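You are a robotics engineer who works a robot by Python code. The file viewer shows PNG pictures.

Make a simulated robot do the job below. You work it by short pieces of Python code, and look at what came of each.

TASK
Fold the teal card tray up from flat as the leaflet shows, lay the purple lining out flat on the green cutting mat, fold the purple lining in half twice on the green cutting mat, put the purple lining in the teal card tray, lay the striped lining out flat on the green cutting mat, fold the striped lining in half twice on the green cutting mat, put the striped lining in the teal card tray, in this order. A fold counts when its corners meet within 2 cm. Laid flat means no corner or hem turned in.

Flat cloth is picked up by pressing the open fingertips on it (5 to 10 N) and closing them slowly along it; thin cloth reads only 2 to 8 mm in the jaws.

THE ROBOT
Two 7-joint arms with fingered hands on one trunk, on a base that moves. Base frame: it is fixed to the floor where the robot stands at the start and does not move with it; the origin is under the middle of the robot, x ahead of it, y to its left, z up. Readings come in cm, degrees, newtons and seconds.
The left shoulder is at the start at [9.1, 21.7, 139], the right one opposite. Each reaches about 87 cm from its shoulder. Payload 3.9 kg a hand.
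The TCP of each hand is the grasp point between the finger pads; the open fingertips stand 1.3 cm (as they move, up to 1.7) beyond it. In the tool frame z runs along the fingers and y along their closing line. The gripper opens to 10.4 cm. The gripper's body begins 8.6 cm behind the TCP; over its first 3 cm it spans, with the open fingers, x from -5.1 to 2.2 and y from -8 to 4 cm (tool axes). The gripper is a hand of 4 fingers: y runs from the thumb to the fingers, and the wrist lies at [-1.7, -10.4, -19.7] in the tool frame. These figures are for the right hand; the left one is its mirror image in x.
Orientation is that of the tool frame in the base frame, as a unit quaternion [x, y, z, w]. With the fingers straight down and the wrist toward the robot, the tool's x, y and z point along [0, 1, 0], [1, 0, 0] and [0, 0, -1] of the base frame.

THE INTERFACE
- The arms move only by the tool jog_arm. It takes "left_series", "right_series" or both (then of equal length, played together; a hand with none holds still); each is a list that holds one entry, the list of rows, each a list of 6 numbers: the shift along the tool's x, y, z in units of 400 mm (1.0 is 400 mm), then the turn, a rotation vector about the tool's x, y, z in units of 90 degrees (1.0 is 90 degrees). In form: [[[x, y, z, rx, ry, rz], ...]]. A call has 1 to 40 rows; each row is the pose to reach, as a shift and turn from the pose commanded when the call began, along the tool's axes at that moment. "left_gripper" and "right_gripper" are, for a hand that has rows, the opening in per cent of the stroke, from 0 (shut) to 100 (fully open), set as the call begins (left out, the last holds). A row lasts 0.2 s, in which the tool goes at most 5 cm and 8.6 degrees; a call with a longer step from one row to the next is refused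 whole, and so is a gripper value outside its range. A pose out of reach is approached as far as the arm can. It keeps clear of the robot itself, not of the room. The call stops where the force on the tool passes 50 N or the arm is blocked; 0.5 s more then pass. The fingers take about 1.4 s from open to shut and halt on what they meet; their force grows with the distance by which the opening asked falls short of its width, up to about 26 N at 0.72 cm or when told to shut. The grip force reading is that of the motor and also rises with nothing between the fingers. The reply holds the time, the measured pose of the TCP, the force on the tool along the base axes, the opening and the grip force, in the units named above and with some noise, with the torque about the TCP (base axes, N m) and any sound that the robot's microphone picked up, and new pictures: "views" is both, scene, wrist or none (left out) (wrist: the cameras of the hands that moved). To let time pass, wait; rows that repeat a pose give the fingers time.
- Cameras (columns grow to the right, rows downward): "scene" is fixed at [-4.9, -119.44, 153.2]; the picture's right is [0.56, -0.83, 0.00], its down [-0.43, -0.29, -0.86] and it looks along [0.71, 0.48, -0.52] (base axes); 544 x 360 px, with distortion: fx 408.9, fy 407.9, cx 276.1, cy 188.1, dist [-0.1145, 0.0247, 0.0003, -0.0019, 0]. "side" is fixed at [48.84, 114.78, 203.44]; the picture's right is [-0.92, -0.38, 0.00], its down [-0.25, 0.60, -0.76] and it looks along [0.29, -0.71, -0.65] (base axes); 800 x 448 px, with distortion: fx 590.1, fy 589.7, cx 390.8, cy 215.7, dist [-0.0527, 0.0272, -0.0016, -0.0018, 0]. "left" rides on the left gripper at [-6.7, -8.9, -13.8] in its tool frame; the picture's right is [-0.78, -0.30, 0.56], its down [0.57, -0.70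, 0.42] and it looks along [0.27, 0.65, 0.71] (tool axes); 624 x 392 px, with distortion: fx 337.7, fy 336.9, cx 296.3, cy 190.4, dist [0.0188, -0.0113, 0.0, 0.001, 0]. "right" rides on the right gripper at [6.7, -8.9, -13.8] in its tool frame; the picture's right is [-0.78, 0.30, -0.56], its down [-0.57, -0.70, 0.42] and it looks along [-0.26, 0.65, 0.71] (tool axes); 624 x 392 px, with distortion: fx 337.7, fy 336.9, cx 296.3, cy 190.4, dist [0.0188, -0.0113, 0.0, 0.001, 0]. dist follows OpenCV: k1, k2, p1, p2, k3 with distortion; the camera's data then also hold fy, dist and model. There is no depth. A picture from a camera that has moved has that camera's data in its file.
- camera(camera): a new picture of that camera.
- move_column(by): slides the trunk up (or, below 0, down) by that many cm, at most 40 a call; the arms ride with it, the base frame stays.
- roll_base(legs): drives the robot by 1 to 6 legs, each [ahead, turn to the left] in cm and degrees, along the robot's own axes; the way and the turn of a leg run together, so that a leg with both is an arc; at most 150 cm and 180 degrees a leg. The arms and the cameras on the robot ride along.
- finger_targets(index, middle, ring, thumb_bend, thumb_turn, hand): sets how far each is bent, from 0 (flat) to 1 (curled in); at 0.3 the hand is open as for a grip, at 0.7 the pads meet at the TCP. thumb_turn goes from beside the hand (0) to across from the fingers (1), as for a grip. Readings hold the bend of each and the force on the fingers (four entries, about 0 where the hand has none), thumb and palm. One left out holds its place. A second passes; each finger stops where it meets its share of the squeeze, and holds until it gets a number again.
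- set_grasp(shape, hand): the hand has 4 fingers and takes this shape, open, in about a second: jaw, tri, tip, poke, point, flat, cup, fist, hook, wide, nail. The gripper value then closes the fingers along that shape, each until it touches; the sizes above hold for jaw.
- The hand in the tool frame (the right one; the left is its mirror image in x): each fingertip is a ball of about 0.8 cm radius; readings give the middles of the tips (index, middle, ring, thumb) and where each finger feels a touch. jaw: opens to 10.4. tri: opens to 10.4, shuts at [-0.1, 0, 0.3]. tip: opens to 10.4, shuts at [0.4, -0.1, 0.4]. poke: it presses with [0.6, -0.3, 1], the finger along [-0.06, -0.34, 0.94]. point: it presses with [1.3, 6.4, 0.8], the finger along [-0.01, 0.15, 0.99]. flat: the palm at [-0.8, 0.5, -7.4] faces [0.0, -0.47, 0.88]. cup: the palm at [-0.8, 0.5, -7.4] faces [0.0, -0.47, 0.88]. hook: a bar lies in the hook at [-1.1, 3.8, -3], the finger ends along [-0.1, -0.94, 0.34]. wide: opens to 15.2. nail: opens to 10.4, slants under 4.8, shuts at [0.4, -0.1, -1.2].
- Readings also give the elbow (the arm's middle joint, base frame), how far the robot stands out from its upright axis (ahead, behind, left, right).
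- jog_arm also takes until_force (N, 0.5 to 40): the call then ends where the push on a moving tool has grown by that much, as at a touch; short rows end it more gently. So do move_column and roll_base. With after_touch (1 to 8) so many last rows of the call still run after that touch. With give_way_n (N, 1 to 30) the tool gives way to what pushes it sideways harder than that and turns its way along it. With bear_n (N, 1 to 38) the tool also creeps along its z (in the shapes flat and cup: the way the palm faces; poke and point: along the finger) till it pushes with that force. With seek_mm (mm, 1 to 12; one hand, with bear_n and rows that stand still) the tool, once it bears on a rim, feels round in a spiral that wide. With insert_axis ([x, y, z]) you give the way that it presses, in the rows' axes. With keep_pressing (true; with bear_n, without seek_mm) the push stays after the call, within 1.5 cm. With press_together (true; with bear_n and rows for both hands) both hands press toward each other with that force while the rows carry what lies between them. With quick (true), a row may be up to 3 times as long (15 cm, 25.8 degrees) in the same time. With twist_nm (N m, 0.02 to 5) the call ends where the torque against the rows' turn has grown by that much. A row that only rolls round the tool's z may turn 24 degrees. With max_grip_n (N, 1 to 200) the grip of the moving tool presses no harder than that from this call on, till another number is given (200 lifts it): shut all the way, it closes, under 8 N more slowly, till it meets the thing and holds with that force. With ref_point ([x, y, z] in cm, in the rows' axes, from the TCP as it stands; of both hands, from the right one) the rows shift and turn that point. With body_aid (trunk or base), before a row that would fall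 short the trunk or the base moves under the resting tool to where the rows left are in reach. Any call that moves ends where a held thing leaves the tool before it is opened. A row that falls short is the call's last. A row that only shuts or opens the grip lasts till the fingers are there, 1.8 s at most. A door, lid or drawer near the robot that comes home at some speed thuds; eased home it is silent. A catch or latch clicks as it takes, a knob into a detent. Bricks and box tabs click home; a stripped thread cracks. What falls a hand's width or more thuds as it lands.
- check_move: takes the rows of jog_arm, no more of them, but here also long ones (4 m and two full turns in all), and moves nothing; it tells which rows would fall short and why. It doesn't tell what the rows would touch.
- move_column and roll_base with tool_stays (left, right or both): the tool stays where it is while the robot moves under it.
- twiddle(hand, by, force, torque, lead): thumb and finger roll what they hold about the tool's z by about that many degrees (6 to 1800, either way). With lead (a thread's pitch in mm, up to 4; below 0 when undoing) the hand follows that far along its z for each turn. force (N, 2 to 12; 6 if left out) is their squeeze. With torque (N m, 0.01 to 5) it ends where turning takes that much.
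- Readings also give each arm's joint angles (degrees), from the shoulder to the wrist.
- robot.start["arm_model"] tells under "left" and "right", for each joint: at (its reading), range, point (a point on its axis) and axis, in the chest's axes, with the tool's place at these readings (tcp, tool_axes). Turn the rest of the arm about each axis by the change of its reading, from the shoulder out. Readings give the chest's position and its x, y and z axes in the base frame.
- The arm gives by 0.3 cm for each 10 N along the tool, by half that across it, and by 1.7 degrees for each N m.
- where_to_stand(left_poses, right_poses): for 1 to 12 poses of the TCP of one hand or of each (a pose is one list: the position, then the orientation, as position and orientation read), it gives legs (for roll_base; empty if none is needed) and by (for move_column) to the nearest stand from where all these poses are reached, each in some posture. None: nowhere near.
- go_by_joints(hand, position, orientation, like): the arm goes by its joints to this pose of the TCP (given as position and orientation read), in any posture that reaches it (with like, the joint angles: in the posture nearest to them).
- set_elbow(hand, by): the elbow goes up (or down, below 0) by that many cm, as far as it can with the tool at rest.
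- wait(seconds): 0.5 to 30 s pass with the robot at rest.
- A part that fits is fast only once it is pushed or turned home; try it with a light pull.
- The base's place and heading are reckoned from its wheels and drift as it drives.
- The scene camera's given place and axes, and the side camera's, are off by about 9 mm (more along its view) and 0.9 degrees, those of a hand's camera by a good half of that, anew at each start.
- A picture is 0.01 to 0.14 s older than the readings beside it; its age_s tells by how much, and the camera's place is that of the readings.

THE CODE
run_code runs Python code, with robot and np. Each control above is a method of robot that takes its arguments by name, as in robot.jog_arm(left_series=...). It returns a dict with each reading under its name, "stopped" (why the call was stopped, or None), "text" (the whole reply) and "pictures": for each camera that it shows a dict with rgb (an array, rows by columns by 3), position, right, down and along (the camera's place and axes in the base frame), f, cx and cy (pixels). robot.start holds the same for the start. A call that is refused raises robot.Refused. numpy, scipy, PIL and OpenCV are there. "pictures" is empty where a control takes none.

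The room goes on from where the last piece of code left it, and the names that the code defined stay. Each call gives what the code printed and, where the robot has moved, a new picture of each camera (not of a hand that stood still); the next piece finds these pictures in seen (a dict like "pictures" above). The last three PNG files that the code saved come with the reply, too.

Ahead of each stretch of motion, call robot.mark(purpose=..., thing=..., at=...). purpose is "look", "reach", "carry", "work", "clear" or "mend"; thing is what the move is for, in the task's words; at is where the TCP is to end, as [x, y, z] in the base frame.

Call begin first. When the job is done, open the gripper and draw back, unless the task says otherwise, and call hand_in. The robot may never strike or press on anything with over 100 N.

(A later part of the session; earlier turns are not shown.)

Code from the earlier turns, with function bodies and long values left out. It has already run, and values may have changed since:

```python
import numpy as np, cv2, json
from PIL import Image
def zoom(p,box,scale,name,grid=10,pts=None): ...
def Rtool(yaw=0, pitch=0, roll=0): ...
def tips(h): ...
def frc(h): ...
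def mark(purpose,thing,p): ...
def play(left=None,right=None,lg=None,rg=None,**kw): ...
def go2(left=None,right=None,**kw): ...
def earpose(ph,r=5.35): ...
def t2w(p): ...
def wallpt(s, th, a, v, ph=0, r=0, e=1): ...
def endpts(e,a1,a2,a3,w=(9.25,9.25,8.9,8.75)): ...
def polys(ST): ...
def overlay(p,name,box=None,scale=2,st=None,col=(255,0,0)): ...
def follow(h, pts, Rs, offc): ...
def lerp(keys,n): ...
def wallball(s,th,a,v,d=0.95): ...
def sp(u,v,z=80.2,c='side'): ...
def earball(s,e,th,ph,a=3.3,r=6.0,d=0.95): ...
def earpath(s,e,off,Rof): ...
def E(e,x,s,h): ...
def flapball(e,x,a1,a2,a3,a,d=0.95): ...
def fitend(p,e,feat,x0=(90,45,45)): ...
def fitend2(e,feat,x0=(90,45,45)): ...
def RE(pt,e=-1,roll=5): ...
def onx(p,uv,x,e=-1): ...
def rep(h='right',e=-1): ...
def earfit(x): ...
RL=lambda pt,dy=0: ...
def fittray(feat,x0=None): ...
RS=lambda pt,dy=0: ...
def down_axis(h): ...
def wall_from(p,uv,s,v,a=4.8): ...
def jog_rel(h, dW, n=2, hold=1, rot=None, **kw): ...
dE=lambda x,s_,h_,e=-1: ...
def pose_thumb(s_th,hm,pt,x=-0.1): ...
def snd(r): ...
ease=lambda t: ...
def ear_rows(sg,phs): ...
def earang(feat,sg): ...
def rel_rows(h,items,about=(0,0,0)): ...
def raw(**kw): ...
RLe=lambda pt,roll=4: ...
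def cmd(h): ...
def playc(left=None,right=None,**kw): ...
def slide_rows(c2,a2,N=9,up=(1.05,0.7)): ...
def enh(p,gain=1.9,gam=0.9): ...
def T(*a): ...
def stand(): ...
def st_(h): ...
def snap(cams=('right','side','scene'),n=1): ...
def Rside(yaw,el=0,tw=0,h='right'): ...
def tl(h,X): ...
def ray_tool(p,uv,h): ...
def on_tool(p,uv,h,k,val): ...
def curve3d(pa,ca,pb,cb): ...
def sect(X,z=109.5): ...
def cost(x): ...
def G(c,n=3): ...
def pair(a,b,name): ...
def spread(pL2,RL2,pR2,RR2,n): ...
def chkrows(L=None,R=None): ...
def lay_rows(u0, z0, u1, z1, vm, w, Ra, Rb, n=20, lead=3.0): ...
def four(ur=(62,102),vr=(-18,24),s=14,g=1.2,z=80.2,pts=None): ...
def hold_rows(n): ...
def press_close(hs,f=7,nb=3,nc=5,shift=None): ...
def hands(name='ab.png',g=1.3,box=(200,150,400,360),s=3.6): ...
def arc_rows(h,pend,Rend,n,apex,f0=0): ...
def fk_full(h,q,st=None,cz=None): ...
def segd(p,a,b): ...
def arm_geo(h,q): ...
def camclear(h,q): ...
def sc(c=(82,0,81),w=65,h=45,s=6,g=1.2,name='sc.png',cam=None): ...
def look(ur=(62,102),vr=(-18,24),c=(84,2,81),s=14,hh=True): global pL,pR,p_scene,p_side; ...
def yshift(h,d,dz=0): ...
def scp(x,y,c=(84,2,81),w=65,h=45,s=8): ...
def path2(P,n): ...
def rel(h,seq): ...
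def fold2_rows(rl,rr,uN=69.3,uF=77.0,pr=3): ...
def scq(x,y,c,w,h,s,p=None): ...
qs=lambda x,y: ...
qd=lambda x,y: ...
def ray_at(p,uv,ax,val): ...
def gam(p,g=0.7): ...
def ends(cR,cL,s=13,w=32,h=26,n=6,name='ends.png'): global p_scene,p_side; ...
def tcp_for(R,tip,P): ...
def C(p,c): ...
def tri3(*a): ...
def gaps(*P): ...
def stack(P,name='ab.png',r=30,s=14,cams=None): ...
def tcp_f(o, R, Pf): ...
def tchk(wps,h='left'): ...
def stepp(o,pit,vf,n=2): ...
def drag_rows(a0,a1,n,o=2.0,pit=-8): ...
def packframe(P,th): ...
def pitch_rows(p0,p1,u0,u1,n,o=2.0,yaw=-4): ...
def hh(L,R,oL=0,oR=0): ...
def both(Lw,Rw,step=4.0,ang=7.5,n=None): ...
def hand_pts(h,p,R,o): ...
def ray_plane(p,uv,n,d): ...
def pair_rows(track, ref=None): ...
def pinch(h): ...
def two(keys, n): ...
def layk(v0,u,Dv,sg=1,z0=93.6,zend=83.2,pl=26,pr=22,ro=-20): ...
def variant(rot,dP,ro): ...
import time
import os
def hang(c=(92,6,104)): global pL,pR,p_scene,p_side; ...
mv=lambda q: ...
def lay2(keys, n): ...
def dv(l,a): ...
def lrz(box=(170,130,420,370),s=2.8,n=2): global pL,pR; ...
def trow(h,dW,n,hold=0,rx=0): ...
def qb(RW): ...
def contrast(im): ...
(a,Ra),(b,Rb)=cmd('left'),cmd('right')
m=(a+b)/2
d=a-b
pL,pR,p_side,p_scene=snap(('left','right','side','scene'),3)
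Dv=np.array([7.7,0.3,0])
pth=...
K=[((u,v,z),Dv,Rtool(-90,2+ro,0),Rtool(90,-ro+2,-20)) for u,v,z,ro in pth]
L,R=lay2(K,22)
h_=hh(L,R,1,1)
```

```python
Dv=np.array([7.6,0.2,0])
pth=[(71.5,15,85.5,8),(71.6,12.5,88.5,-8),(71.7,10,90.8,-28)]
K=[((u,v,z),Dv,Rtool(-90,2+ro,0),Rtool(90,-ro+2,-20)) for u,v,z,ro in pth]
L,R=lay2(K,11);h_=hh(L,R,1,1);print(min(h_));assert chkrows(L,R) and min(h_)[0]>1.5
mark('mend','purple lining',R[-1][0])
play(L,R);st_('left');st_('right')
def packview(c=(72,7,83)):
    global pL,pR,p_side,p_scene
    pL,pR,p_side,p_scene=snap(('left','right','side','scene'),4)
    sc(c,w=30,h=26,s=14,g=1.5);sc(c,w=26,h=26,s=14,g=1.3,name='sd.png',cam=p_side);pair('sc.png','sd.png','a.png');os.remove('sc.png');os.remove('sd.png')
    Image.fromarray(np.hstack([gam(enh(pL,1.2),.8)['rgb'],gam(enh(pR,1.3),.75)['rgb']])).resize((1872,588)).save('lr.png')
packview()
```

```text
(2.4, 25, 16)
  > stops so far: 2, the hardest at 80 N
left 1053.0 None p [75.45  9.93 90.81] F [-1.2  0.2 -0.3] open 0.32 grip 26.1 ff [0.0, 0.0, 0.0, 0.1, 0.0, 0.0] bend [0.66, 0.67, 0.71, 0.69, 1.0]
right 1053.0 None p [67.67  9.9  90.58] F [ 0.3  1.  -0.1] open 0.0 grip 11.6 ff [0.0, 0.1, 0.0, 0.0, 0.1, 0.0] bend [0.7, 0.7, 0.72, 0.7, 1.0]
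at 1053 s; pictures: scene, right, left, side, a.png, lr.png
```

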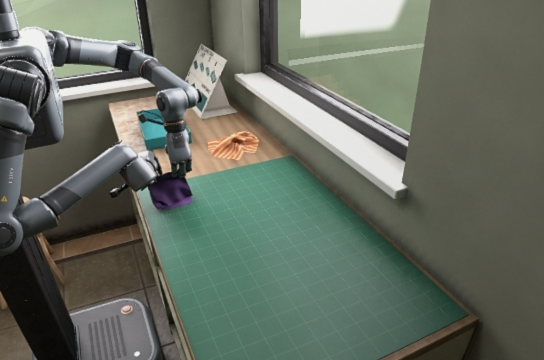

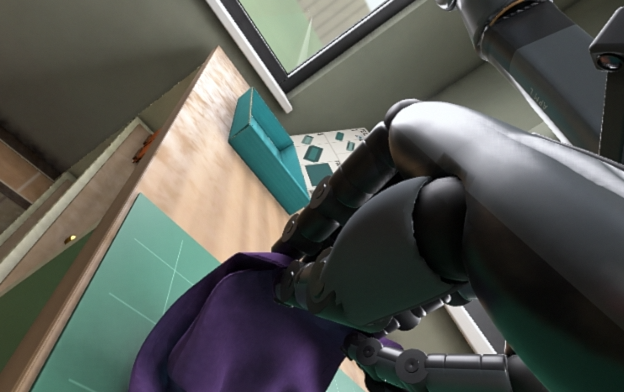

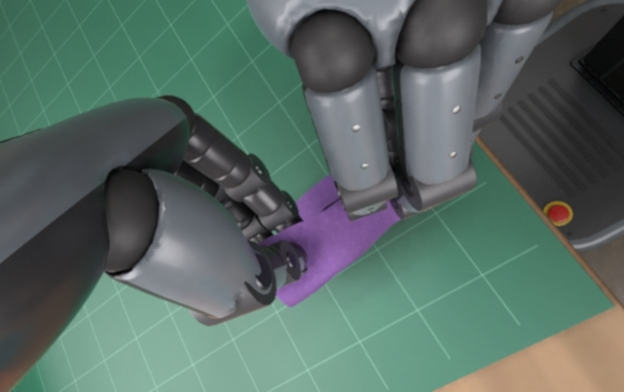

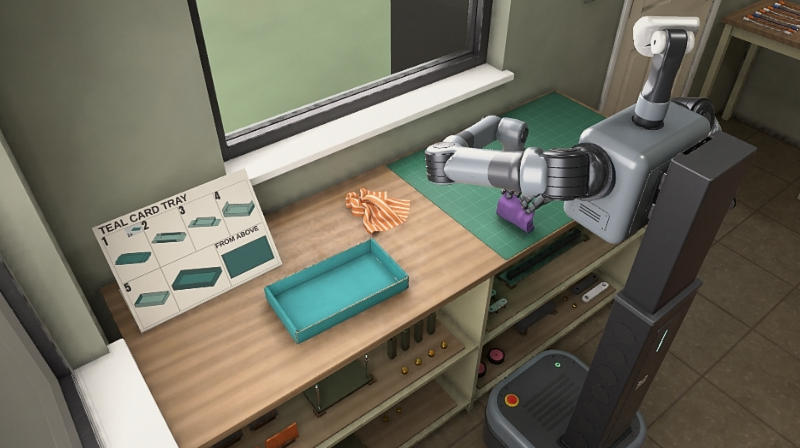

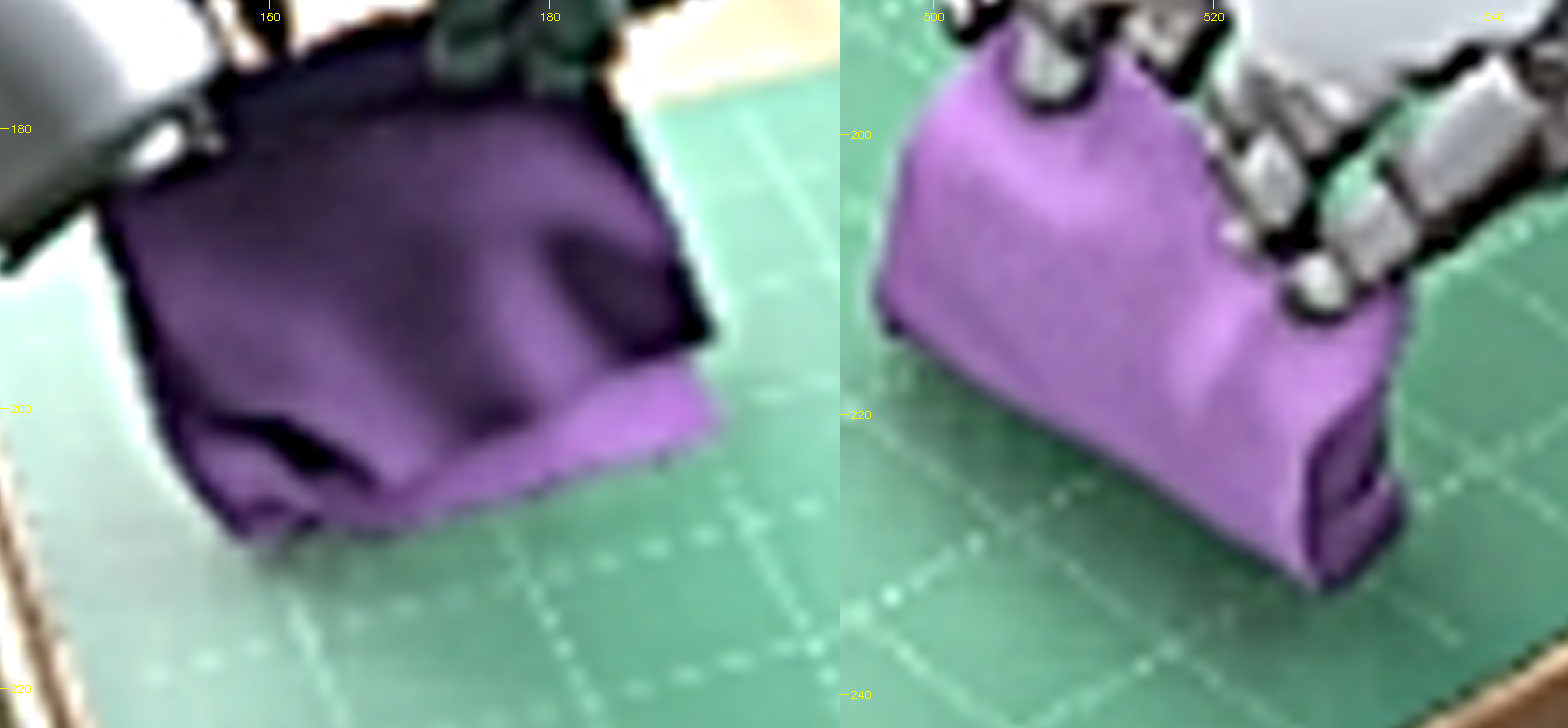

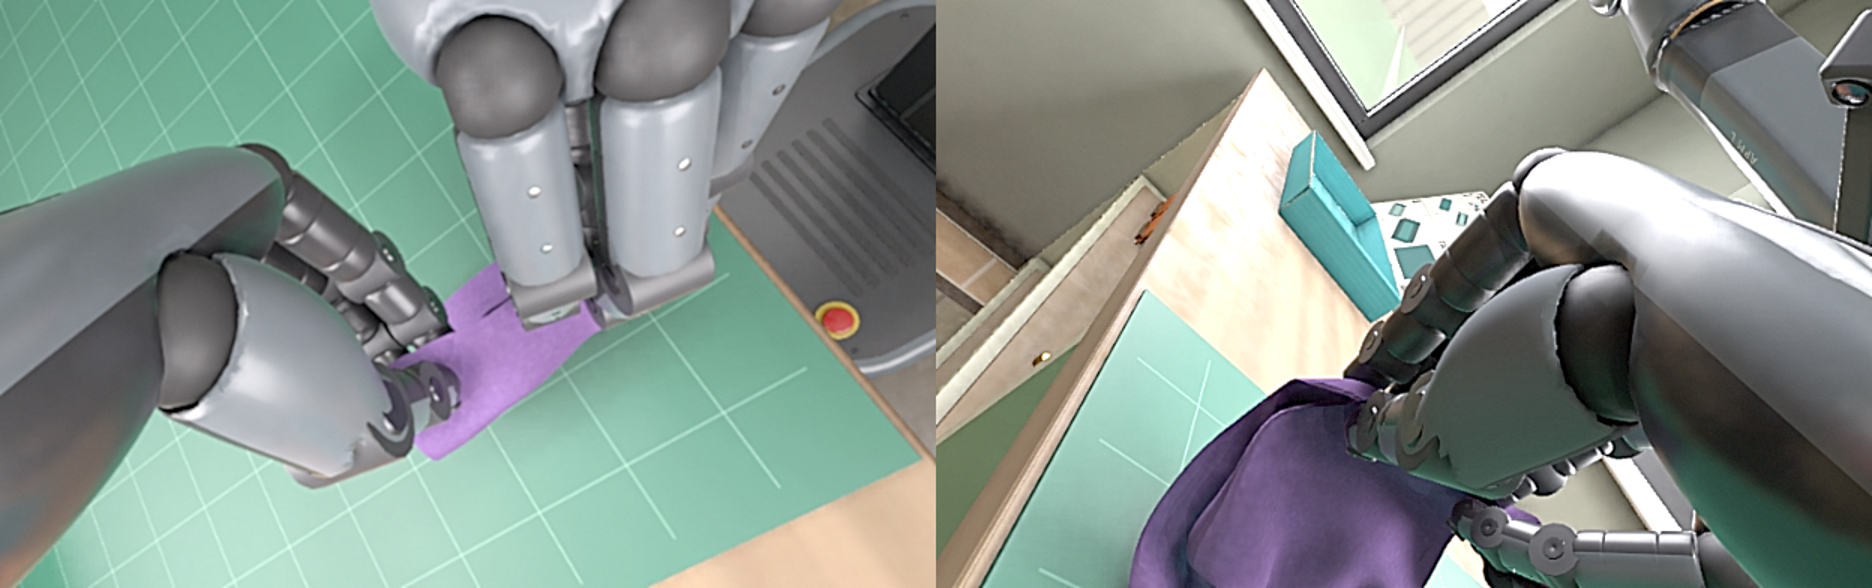

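```python
print('B',ray_at(p_scene,(191.8,201.5),2,80.5),'low hem mid',ray_at(p_scene,(178,205.5),2,80.5),ray_at(p_scene,(166,209),2,80.5))
for z in (81,82,83,84): print('D',ray_at(p_scene,(191.7,195.3),2,z),'mid',ray_at(p_scene,(178,201.5),2,z),'near',ray_at(p_scene,(168,206),2,z))
print('side low',ray_at(p_side,(497,214),2,80.5),ray_at(p_side,(528,232),2,80.5),ray_at(p_side,(533.5,227),2,80.5))
for uv in [(300,192),(330,177)]: print([ray_at(pL,uv,2,z).tolist() for z in (80.5,82)])
```

```text
B [78.1  5.1 80.5] low hem mid [73.5  4.8 80.5] [69.5  4.6 80.5]
D [79.  8. 81.] mid [73.9  6.4 81. ] near [70.4  5.2 81. ]
D [78.7  6.5 82. ] mid [73.7  4.8 82. ] near [70.2  3.7 82. ]
D [78.3  4.9 83. ] mid [73.4  3.3 83. ] near [70.   2.1 83. ]
D [78.   3.3 84. ] mid [73.2  1.7 84. ] near [69.7  0.6 84. ]
side low [79.   9.4 80.5] [67.   7.9 80.5] [67.5  4.8 80.5]
[[75.8, 4.8, 80.5], [75.3, 5.2, 82.0]]
[[73.0, 5.3, 80.5], [72.7, 5.6, 82.0]]
at 1053 s; pictures: none, as the robot has not moved
```

```python
Dv=np.array([7.6,0.1,0])
def opk(pth,Dv=Dv,yaw=0): return [((u,v,z),Dv,Rtool(-90+yaw,2+ro,0),Rtool(90+yaw,-ro+2,-20)) for u,v,z,ro in pth]
pth=[(72.5,10.5,95.3,-30),(73,8.5,94.6,-30),(73,5.5,92.8,-24),(73,3,91.6,-5),(73,3,91.0,18),(73,4.5,89.0,20)]
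L,R=lay2(opk(pth),20);h_=hh(L,R,1,1);print(min(h_));assert chkrows(L,R) and min(h_)[0]>1.5
mark('mend','purple lining',R[-1][0])
play(L,R);st_('left');st_('right')
packview((73,4,83))
```

```text
(2.6, 25, 16)
  > stops so far: 2, the hardest at 80 N
left 1057.5 None p [76.79  4.47 88.67] F [-1.1 -0.7  0.4] open 0.32 grip 26.2 ff [0.0, 0.0, 0.0, 0.0, 0.1, 0.1] bend [0.66, 0.67, 0.71, 0.69, 1.0]
right 1057.5 None p [69.45  4.46 89.07] F [-0.  -0.6 -0.8] open 0.0 grip 12.2 ff [0.0, 0.1, 0.0, 0.0, 0.0, 0.1] bend [0.7, 0.7, 0.72, 0.7, 1.0]
at 1057 s; pictures: scene, right, left, side, a.png, lr.png
```

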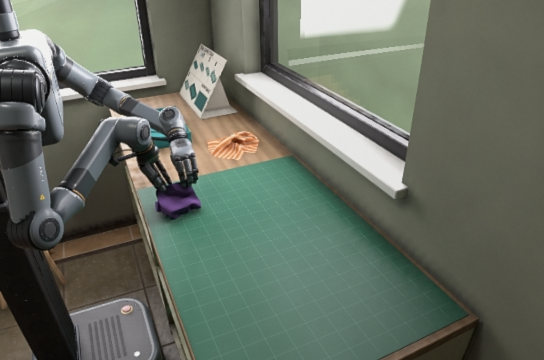

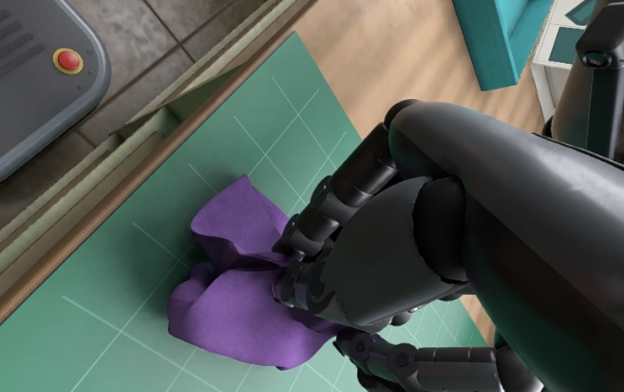

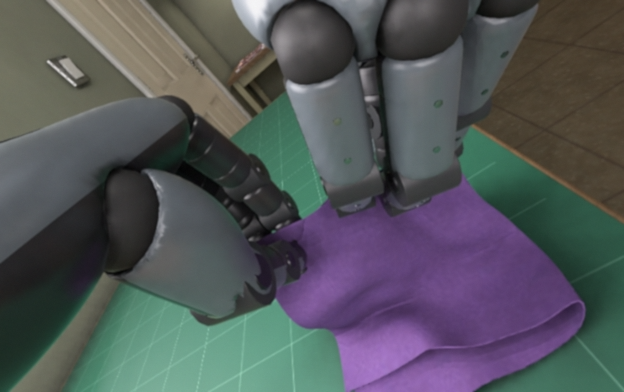

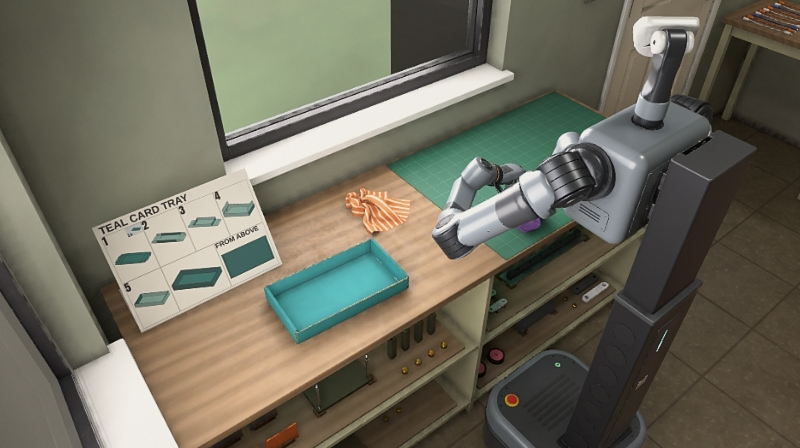

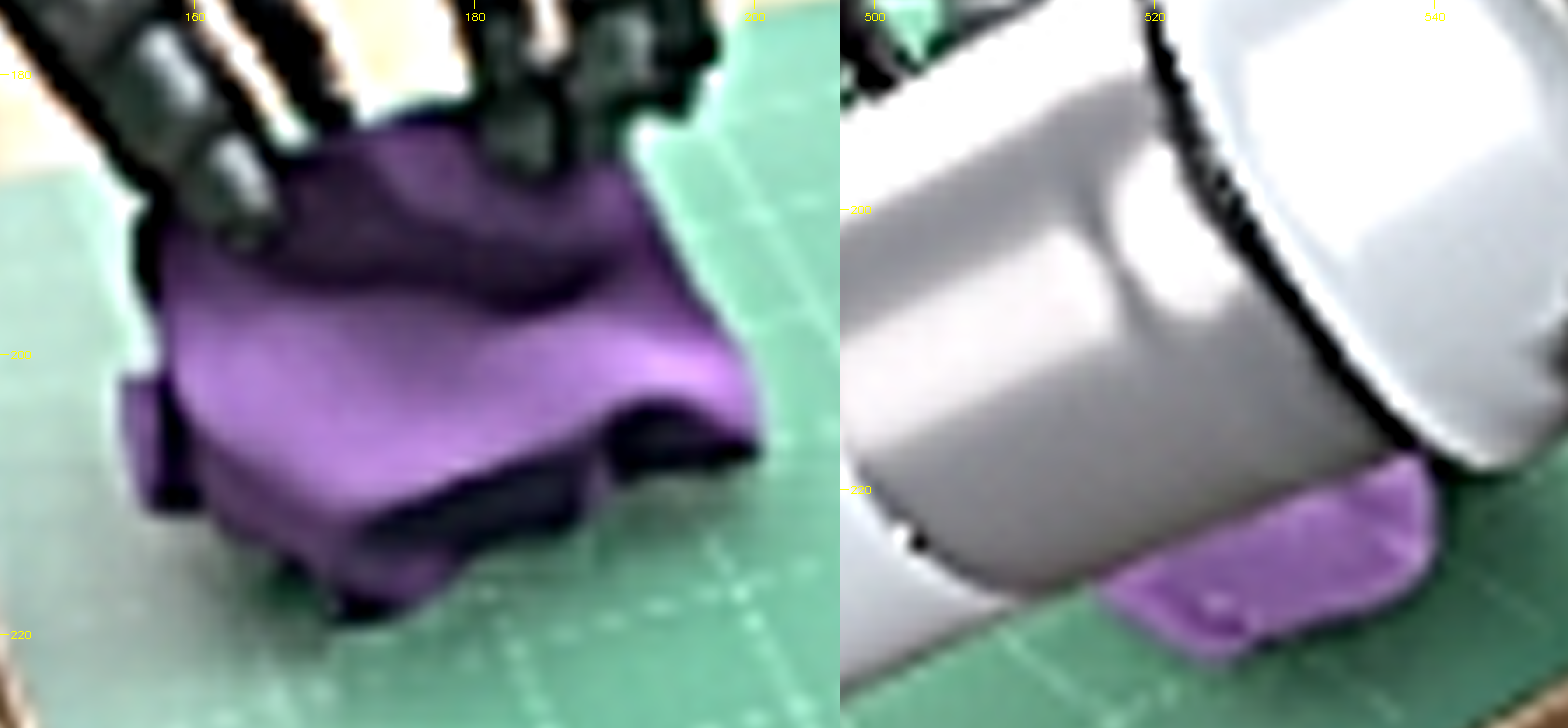

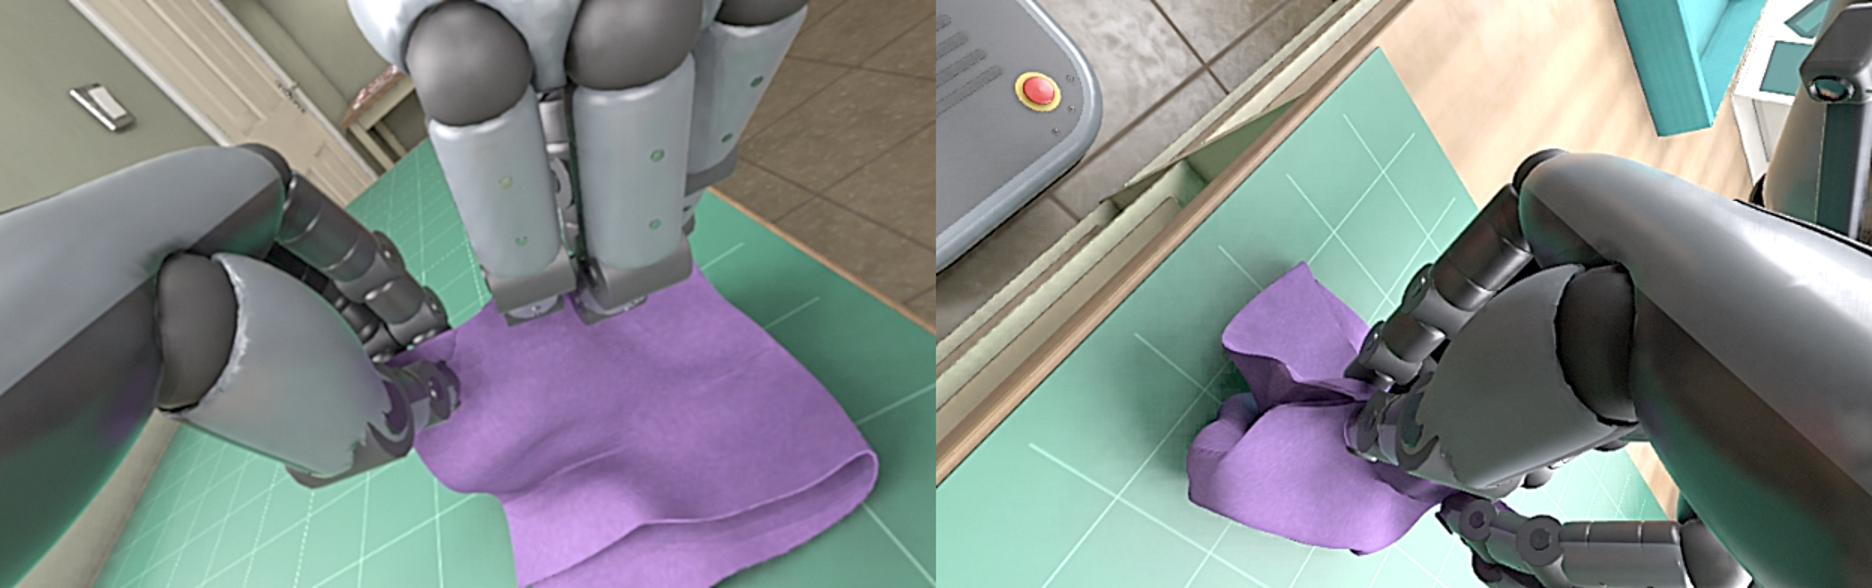

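```python
for h in ('left','right'): st_(h); print(np.round(tips(h),2))
packview((73,4,84))
```

```text
left 1057.5 None p [76.79  4.47 88.67] F [-1.1 -0.7  0.4] open 0.32 grip 26.2 ff [0.0, 0.0, 0.0, 0.0, 0.1, 0.1] bend [0.66, 0.67, 0.71, 0.69, 1.0]
[[75.99  3.3  88.53]
 [77.94  3.23 88.57]
 [79.8   4.19 88.66]
 [76.58  4.78 88.5 ]]
right 1057.5 None p [69.45  4.46 89.07] F [-0.  -0.6 -0.8] open 0.0 grip 12.2 ff [0.0, 0.1, 0.0, 0.0, 0.0, 0.1] bend [0.7, 0.7, 0.72, 0.7, 1.0]
[[68.81  4.57 88.36]
 [70.63  4.79 88.79]
 [72.21  4.78 89.85]
 [69.7   3.23 89.02]]
at 1057 s; pictures: a.png, lr.png
```

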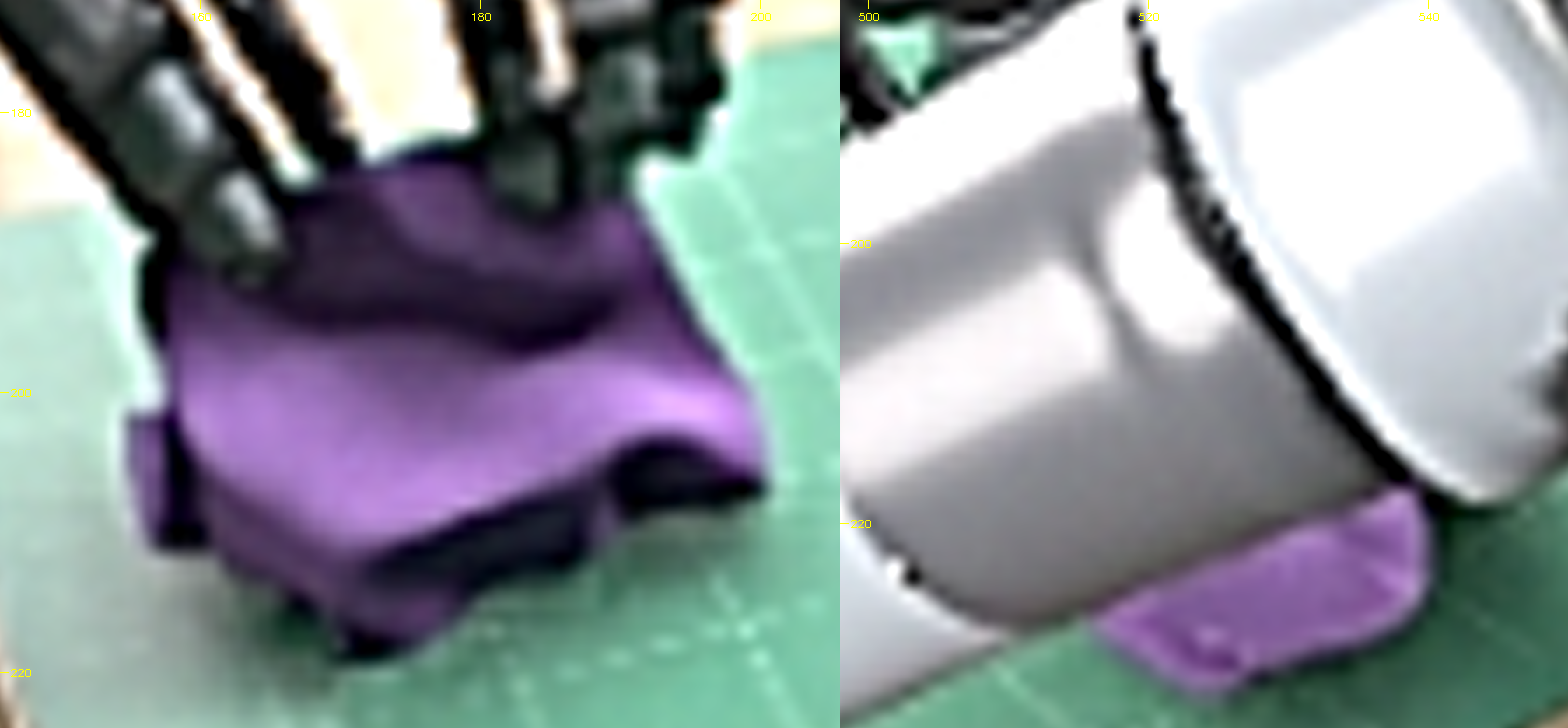

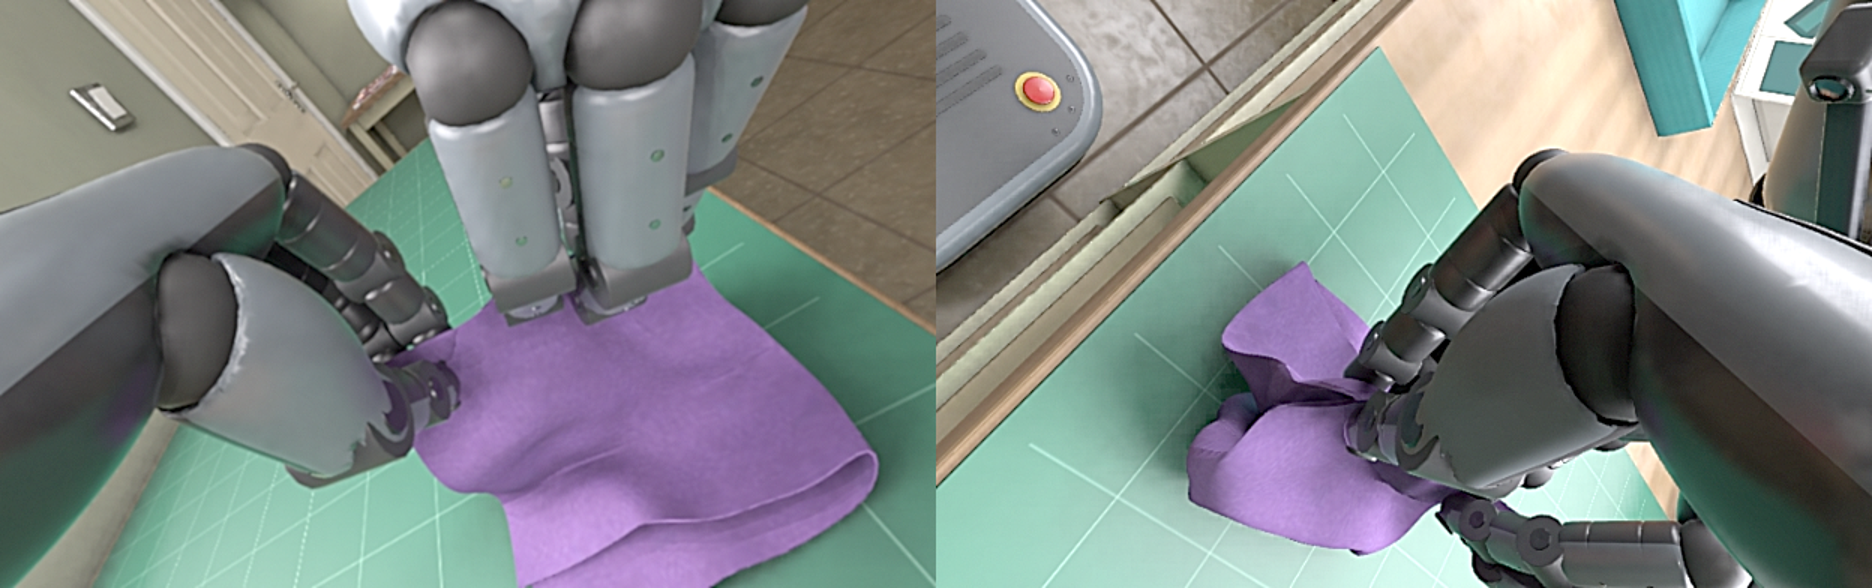

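```python
for uv in [(200,207),(172,218),(187,211),(190,205),(172,212),(157,211),(155,202)]:
    print(uv,np.round(ray_at(p_scene,uv,2,80.4),1),np.round(ray_at(p_scene,uv,2,82.5),1))
zoom(gam(enh(pR,1.3),.75),(130,150,370,392),4.5,'r.png',20)
zoom(gam(enh(pL,1.2),.8),(250,150,624,392),3.5,'l.png',20)
print(Dv)
```

```text
(200, 207) [79.6  1.  80.4] [78.9 -2.1 82.5]
(172, 218) [70.1 -1.  80.4] [69.7 -4.  82.5]
(187, 211) [75.3  0.7 80.4] [74.7 -2.4 82.5]
(190, 205) [77.1  3.6 80.4] [76.4  0.4 82.5]
(172, 212) [70.9  2.2 80.4] [70.4 -0.9 82.5]
(157, 211) [66.7  4.9 80.4] [66.4  1.7 82.5]
(155, 202) [67.2 10.4 80.4] [66.8  7.  82.5]
[7.6 0.1 0. ]
at 1057 s; pictures: r.png, l.png
```

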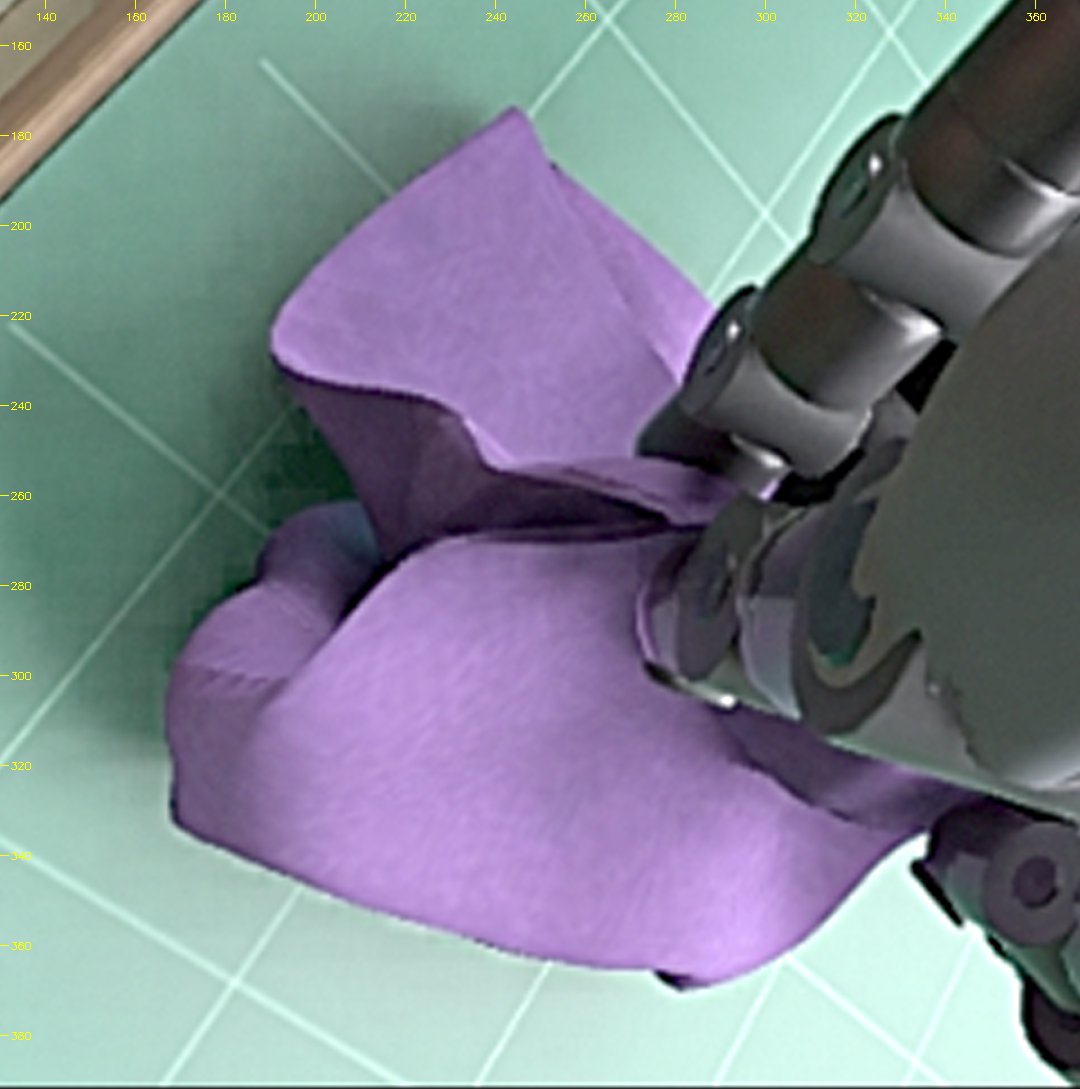

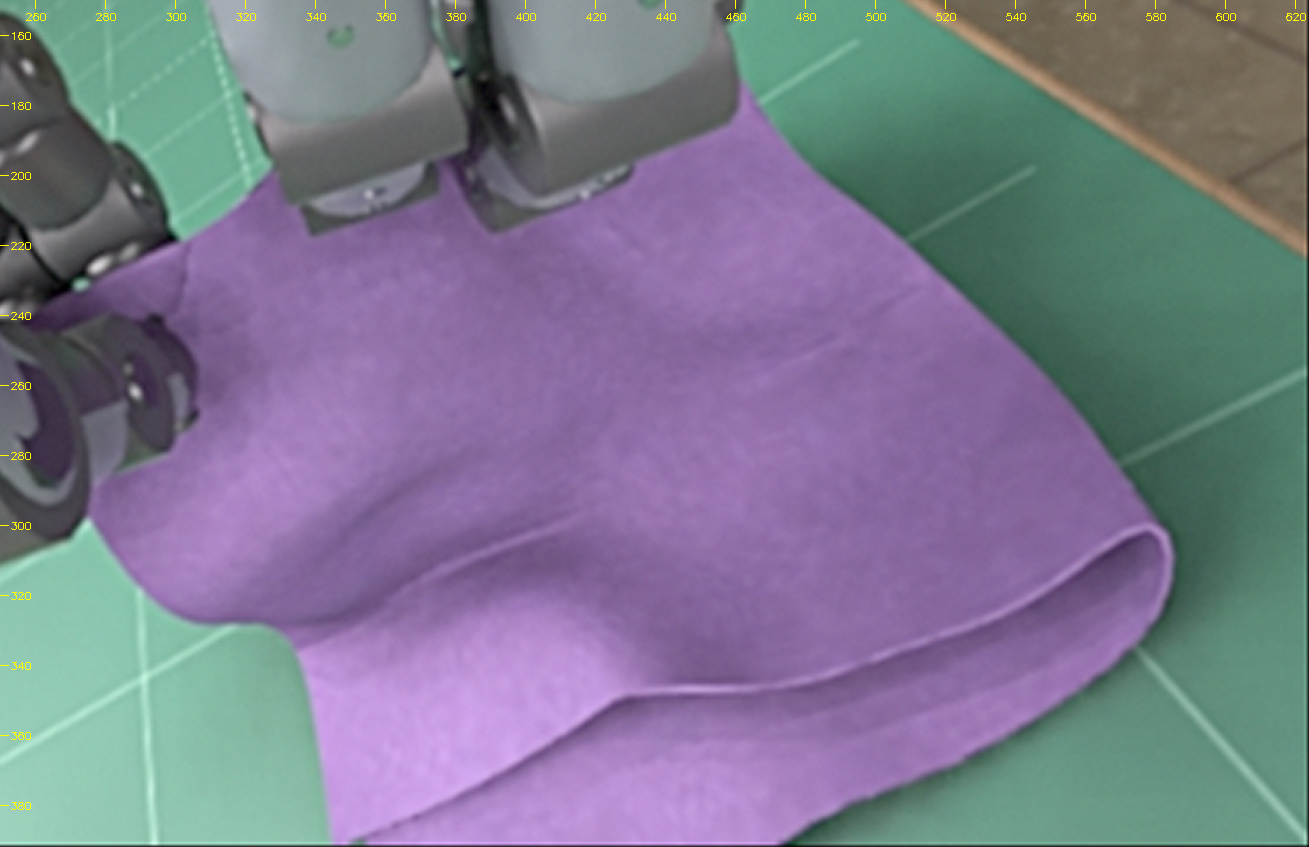

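```python
print(cmd('left')[0],cmd('right')[0])
(a,Ra),(b,Rb)=cmd('left'),cmd('right')
d=np.array([0,3.8,-0.7])
L,R=both([(a+d,Rtool(-90,24,0))],[(b+d,Rtool(90,-20,-20))],step=0.8)
assert chkrows(L,R); print(min(hh(L,R)))
mark('work','purple lining',a+d)
play(L,R)
for h in ('left','right'): st_(h)
packview((73,5,84))
```

```text
[76.7909315   4.47491222 88.67      ] [69.44802406  4.46040964 89.07      ]
(2.3, 1, 16)
  > stops so far: 2, the hardest at 80 N
left 1058.9 None p [76.89  8.25 88.22] F [0.7 0.3 0.4] open 0.32 grip 26.0 ff [0.0, 0.0, 0.0, 0.0, 0.0, 0.1] bend [0.66, 0.67, 0.71, 0.69, 1.0]
right 1058.9 None p [69.3   8.11 88.48] F [ 0.3  0.3 -0.4] open 0.0 grip 12.1 ff [0.0, 0.0, 0.0, 0.0, 0.1, 0.1] bend [0.7, 0.7, 0.72, 0.7, 1.0]
at 1059 s; pictures: scene, right, left, side, a.png, lr.png
```

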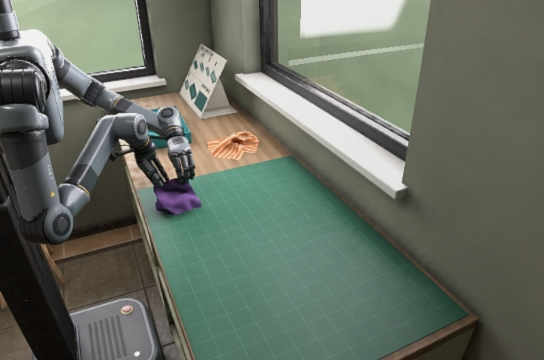

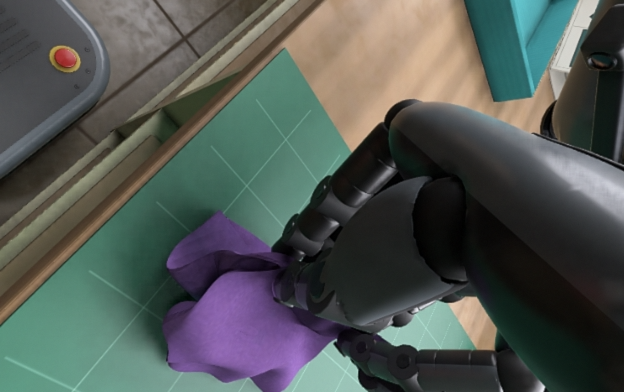

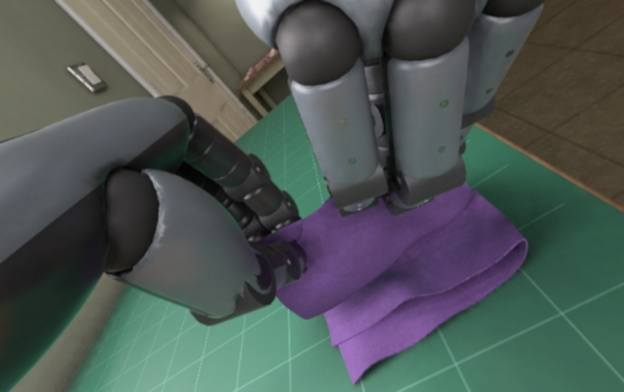

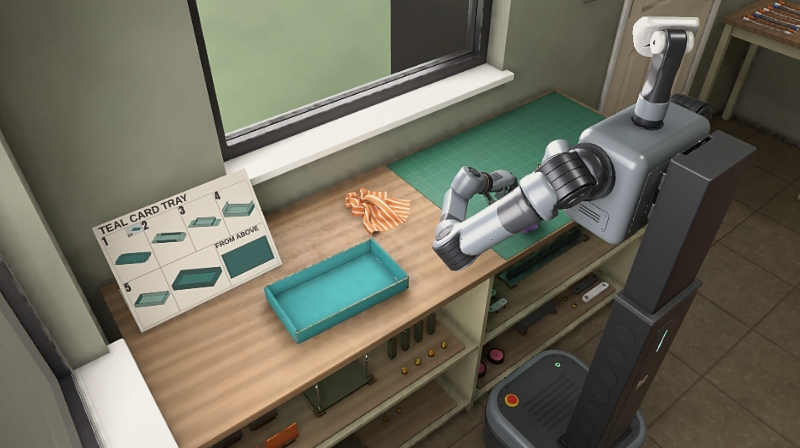

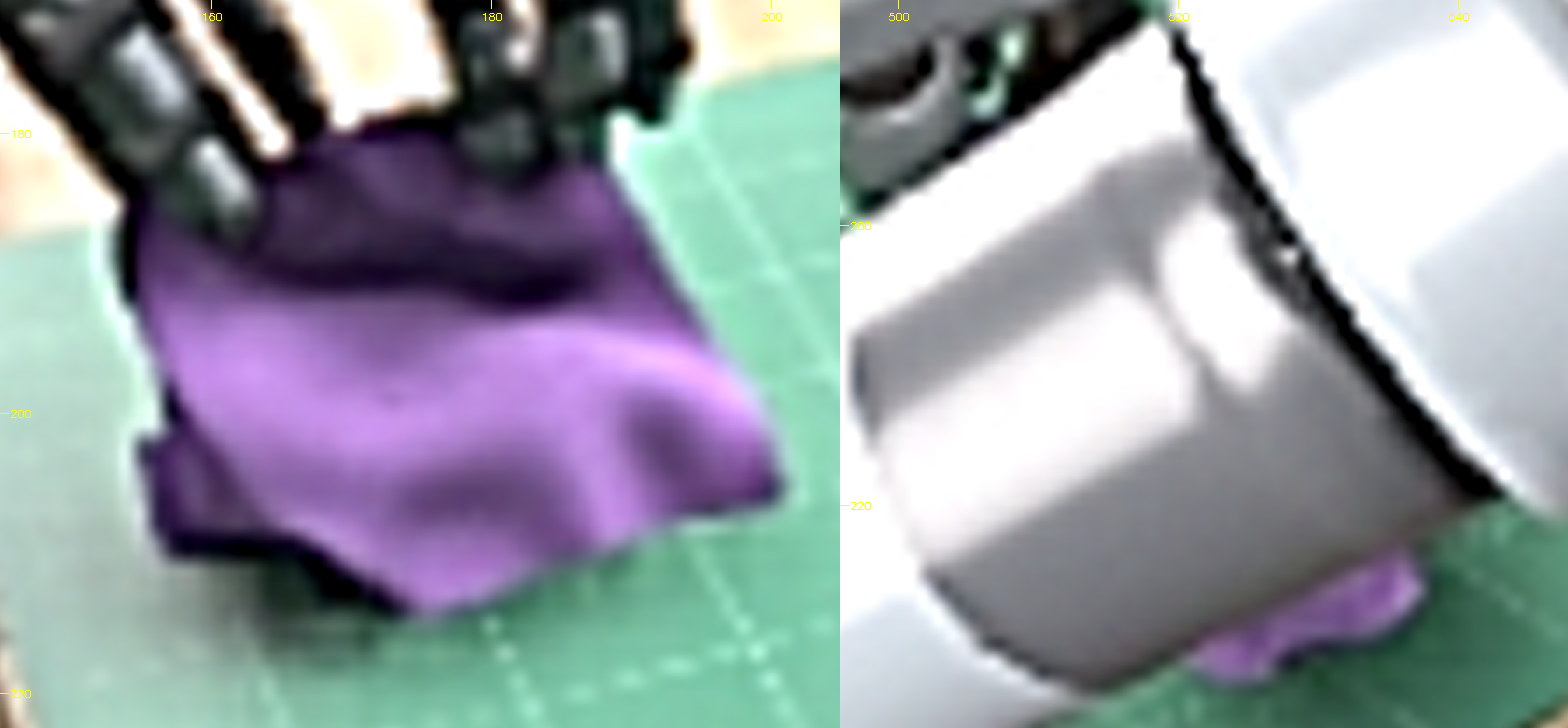

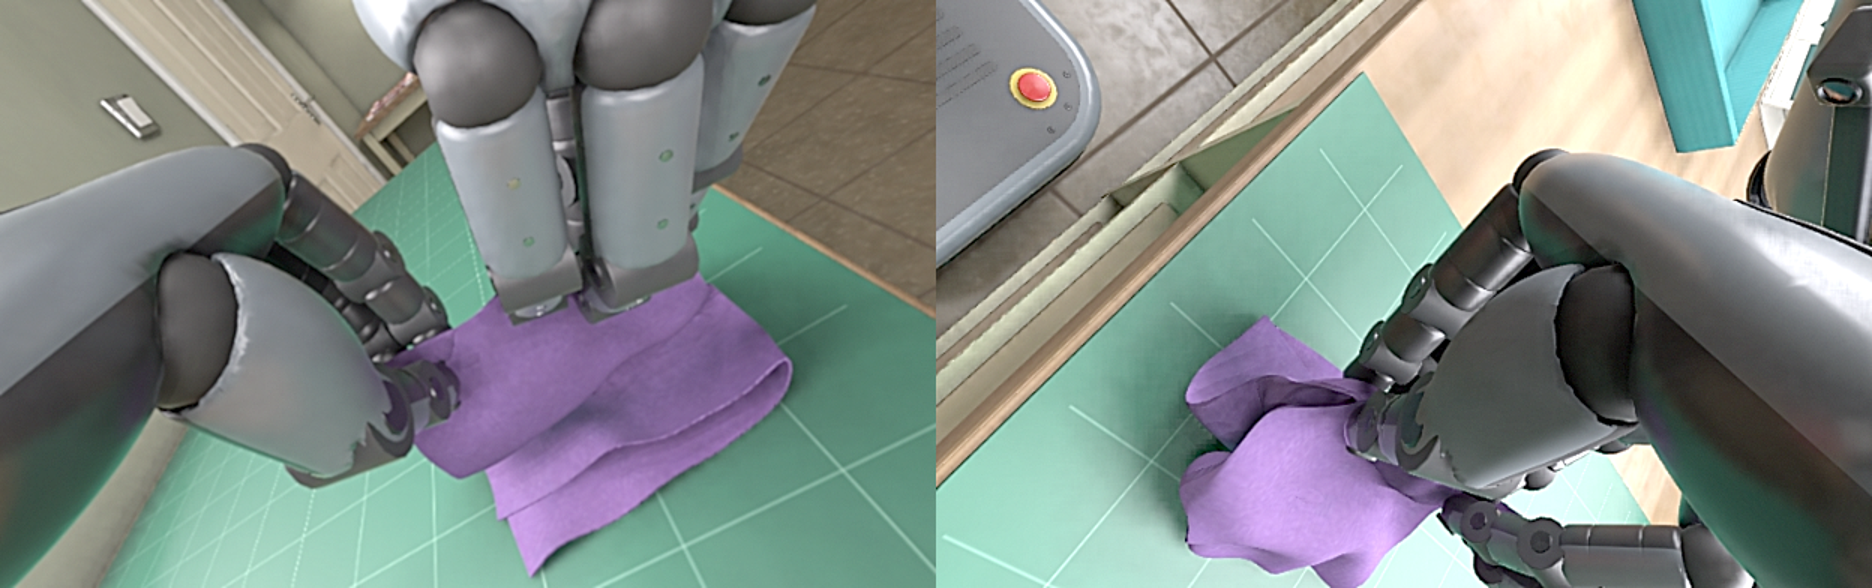

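```python
(a,Ra),(b,Rb)=cmd('left'),cmd('right')
d=np.array([0,-0.3,-2.4])
L,R=both([(a+d,Rtool(-90,9,0))],[(b+d,Rtool(90,-5,-20))],step=0.6,ang=3)
assert chkrows(L,R); print(min(hh(L,R)))
mark('work','purple lining',a+d)
play(L,R)
for h in ('left','right'): st_(h)
packview((73,5,83))
```

```text
(2.5, 1, 16)
  > stops so far: 2, the hardest at 80 N
left 1060.7 None p [76.8   8.02 85.7 ] F [ 0.3 -0.4  0.5] open 0.32 grip 26.4 ff [0.0, 0.0, 0.0, 0.1, 0.0, 0.1] bend [0.66, 0.67, 0.71, 0.69, 1.0]
right 1060.7 None p [69.37  7.94 86.1 ] F [ 0.9 -0.3  0.3] open 0.0 grip 11.8 ff [0.0, 0.0, 0.0, 0.0, 0.0, 0.0] bend [0.7, 0.7, 0.72, 0.7, 1.0]
at 1061 s; pictures: scene, right, left, side, a.png, lr.png
```

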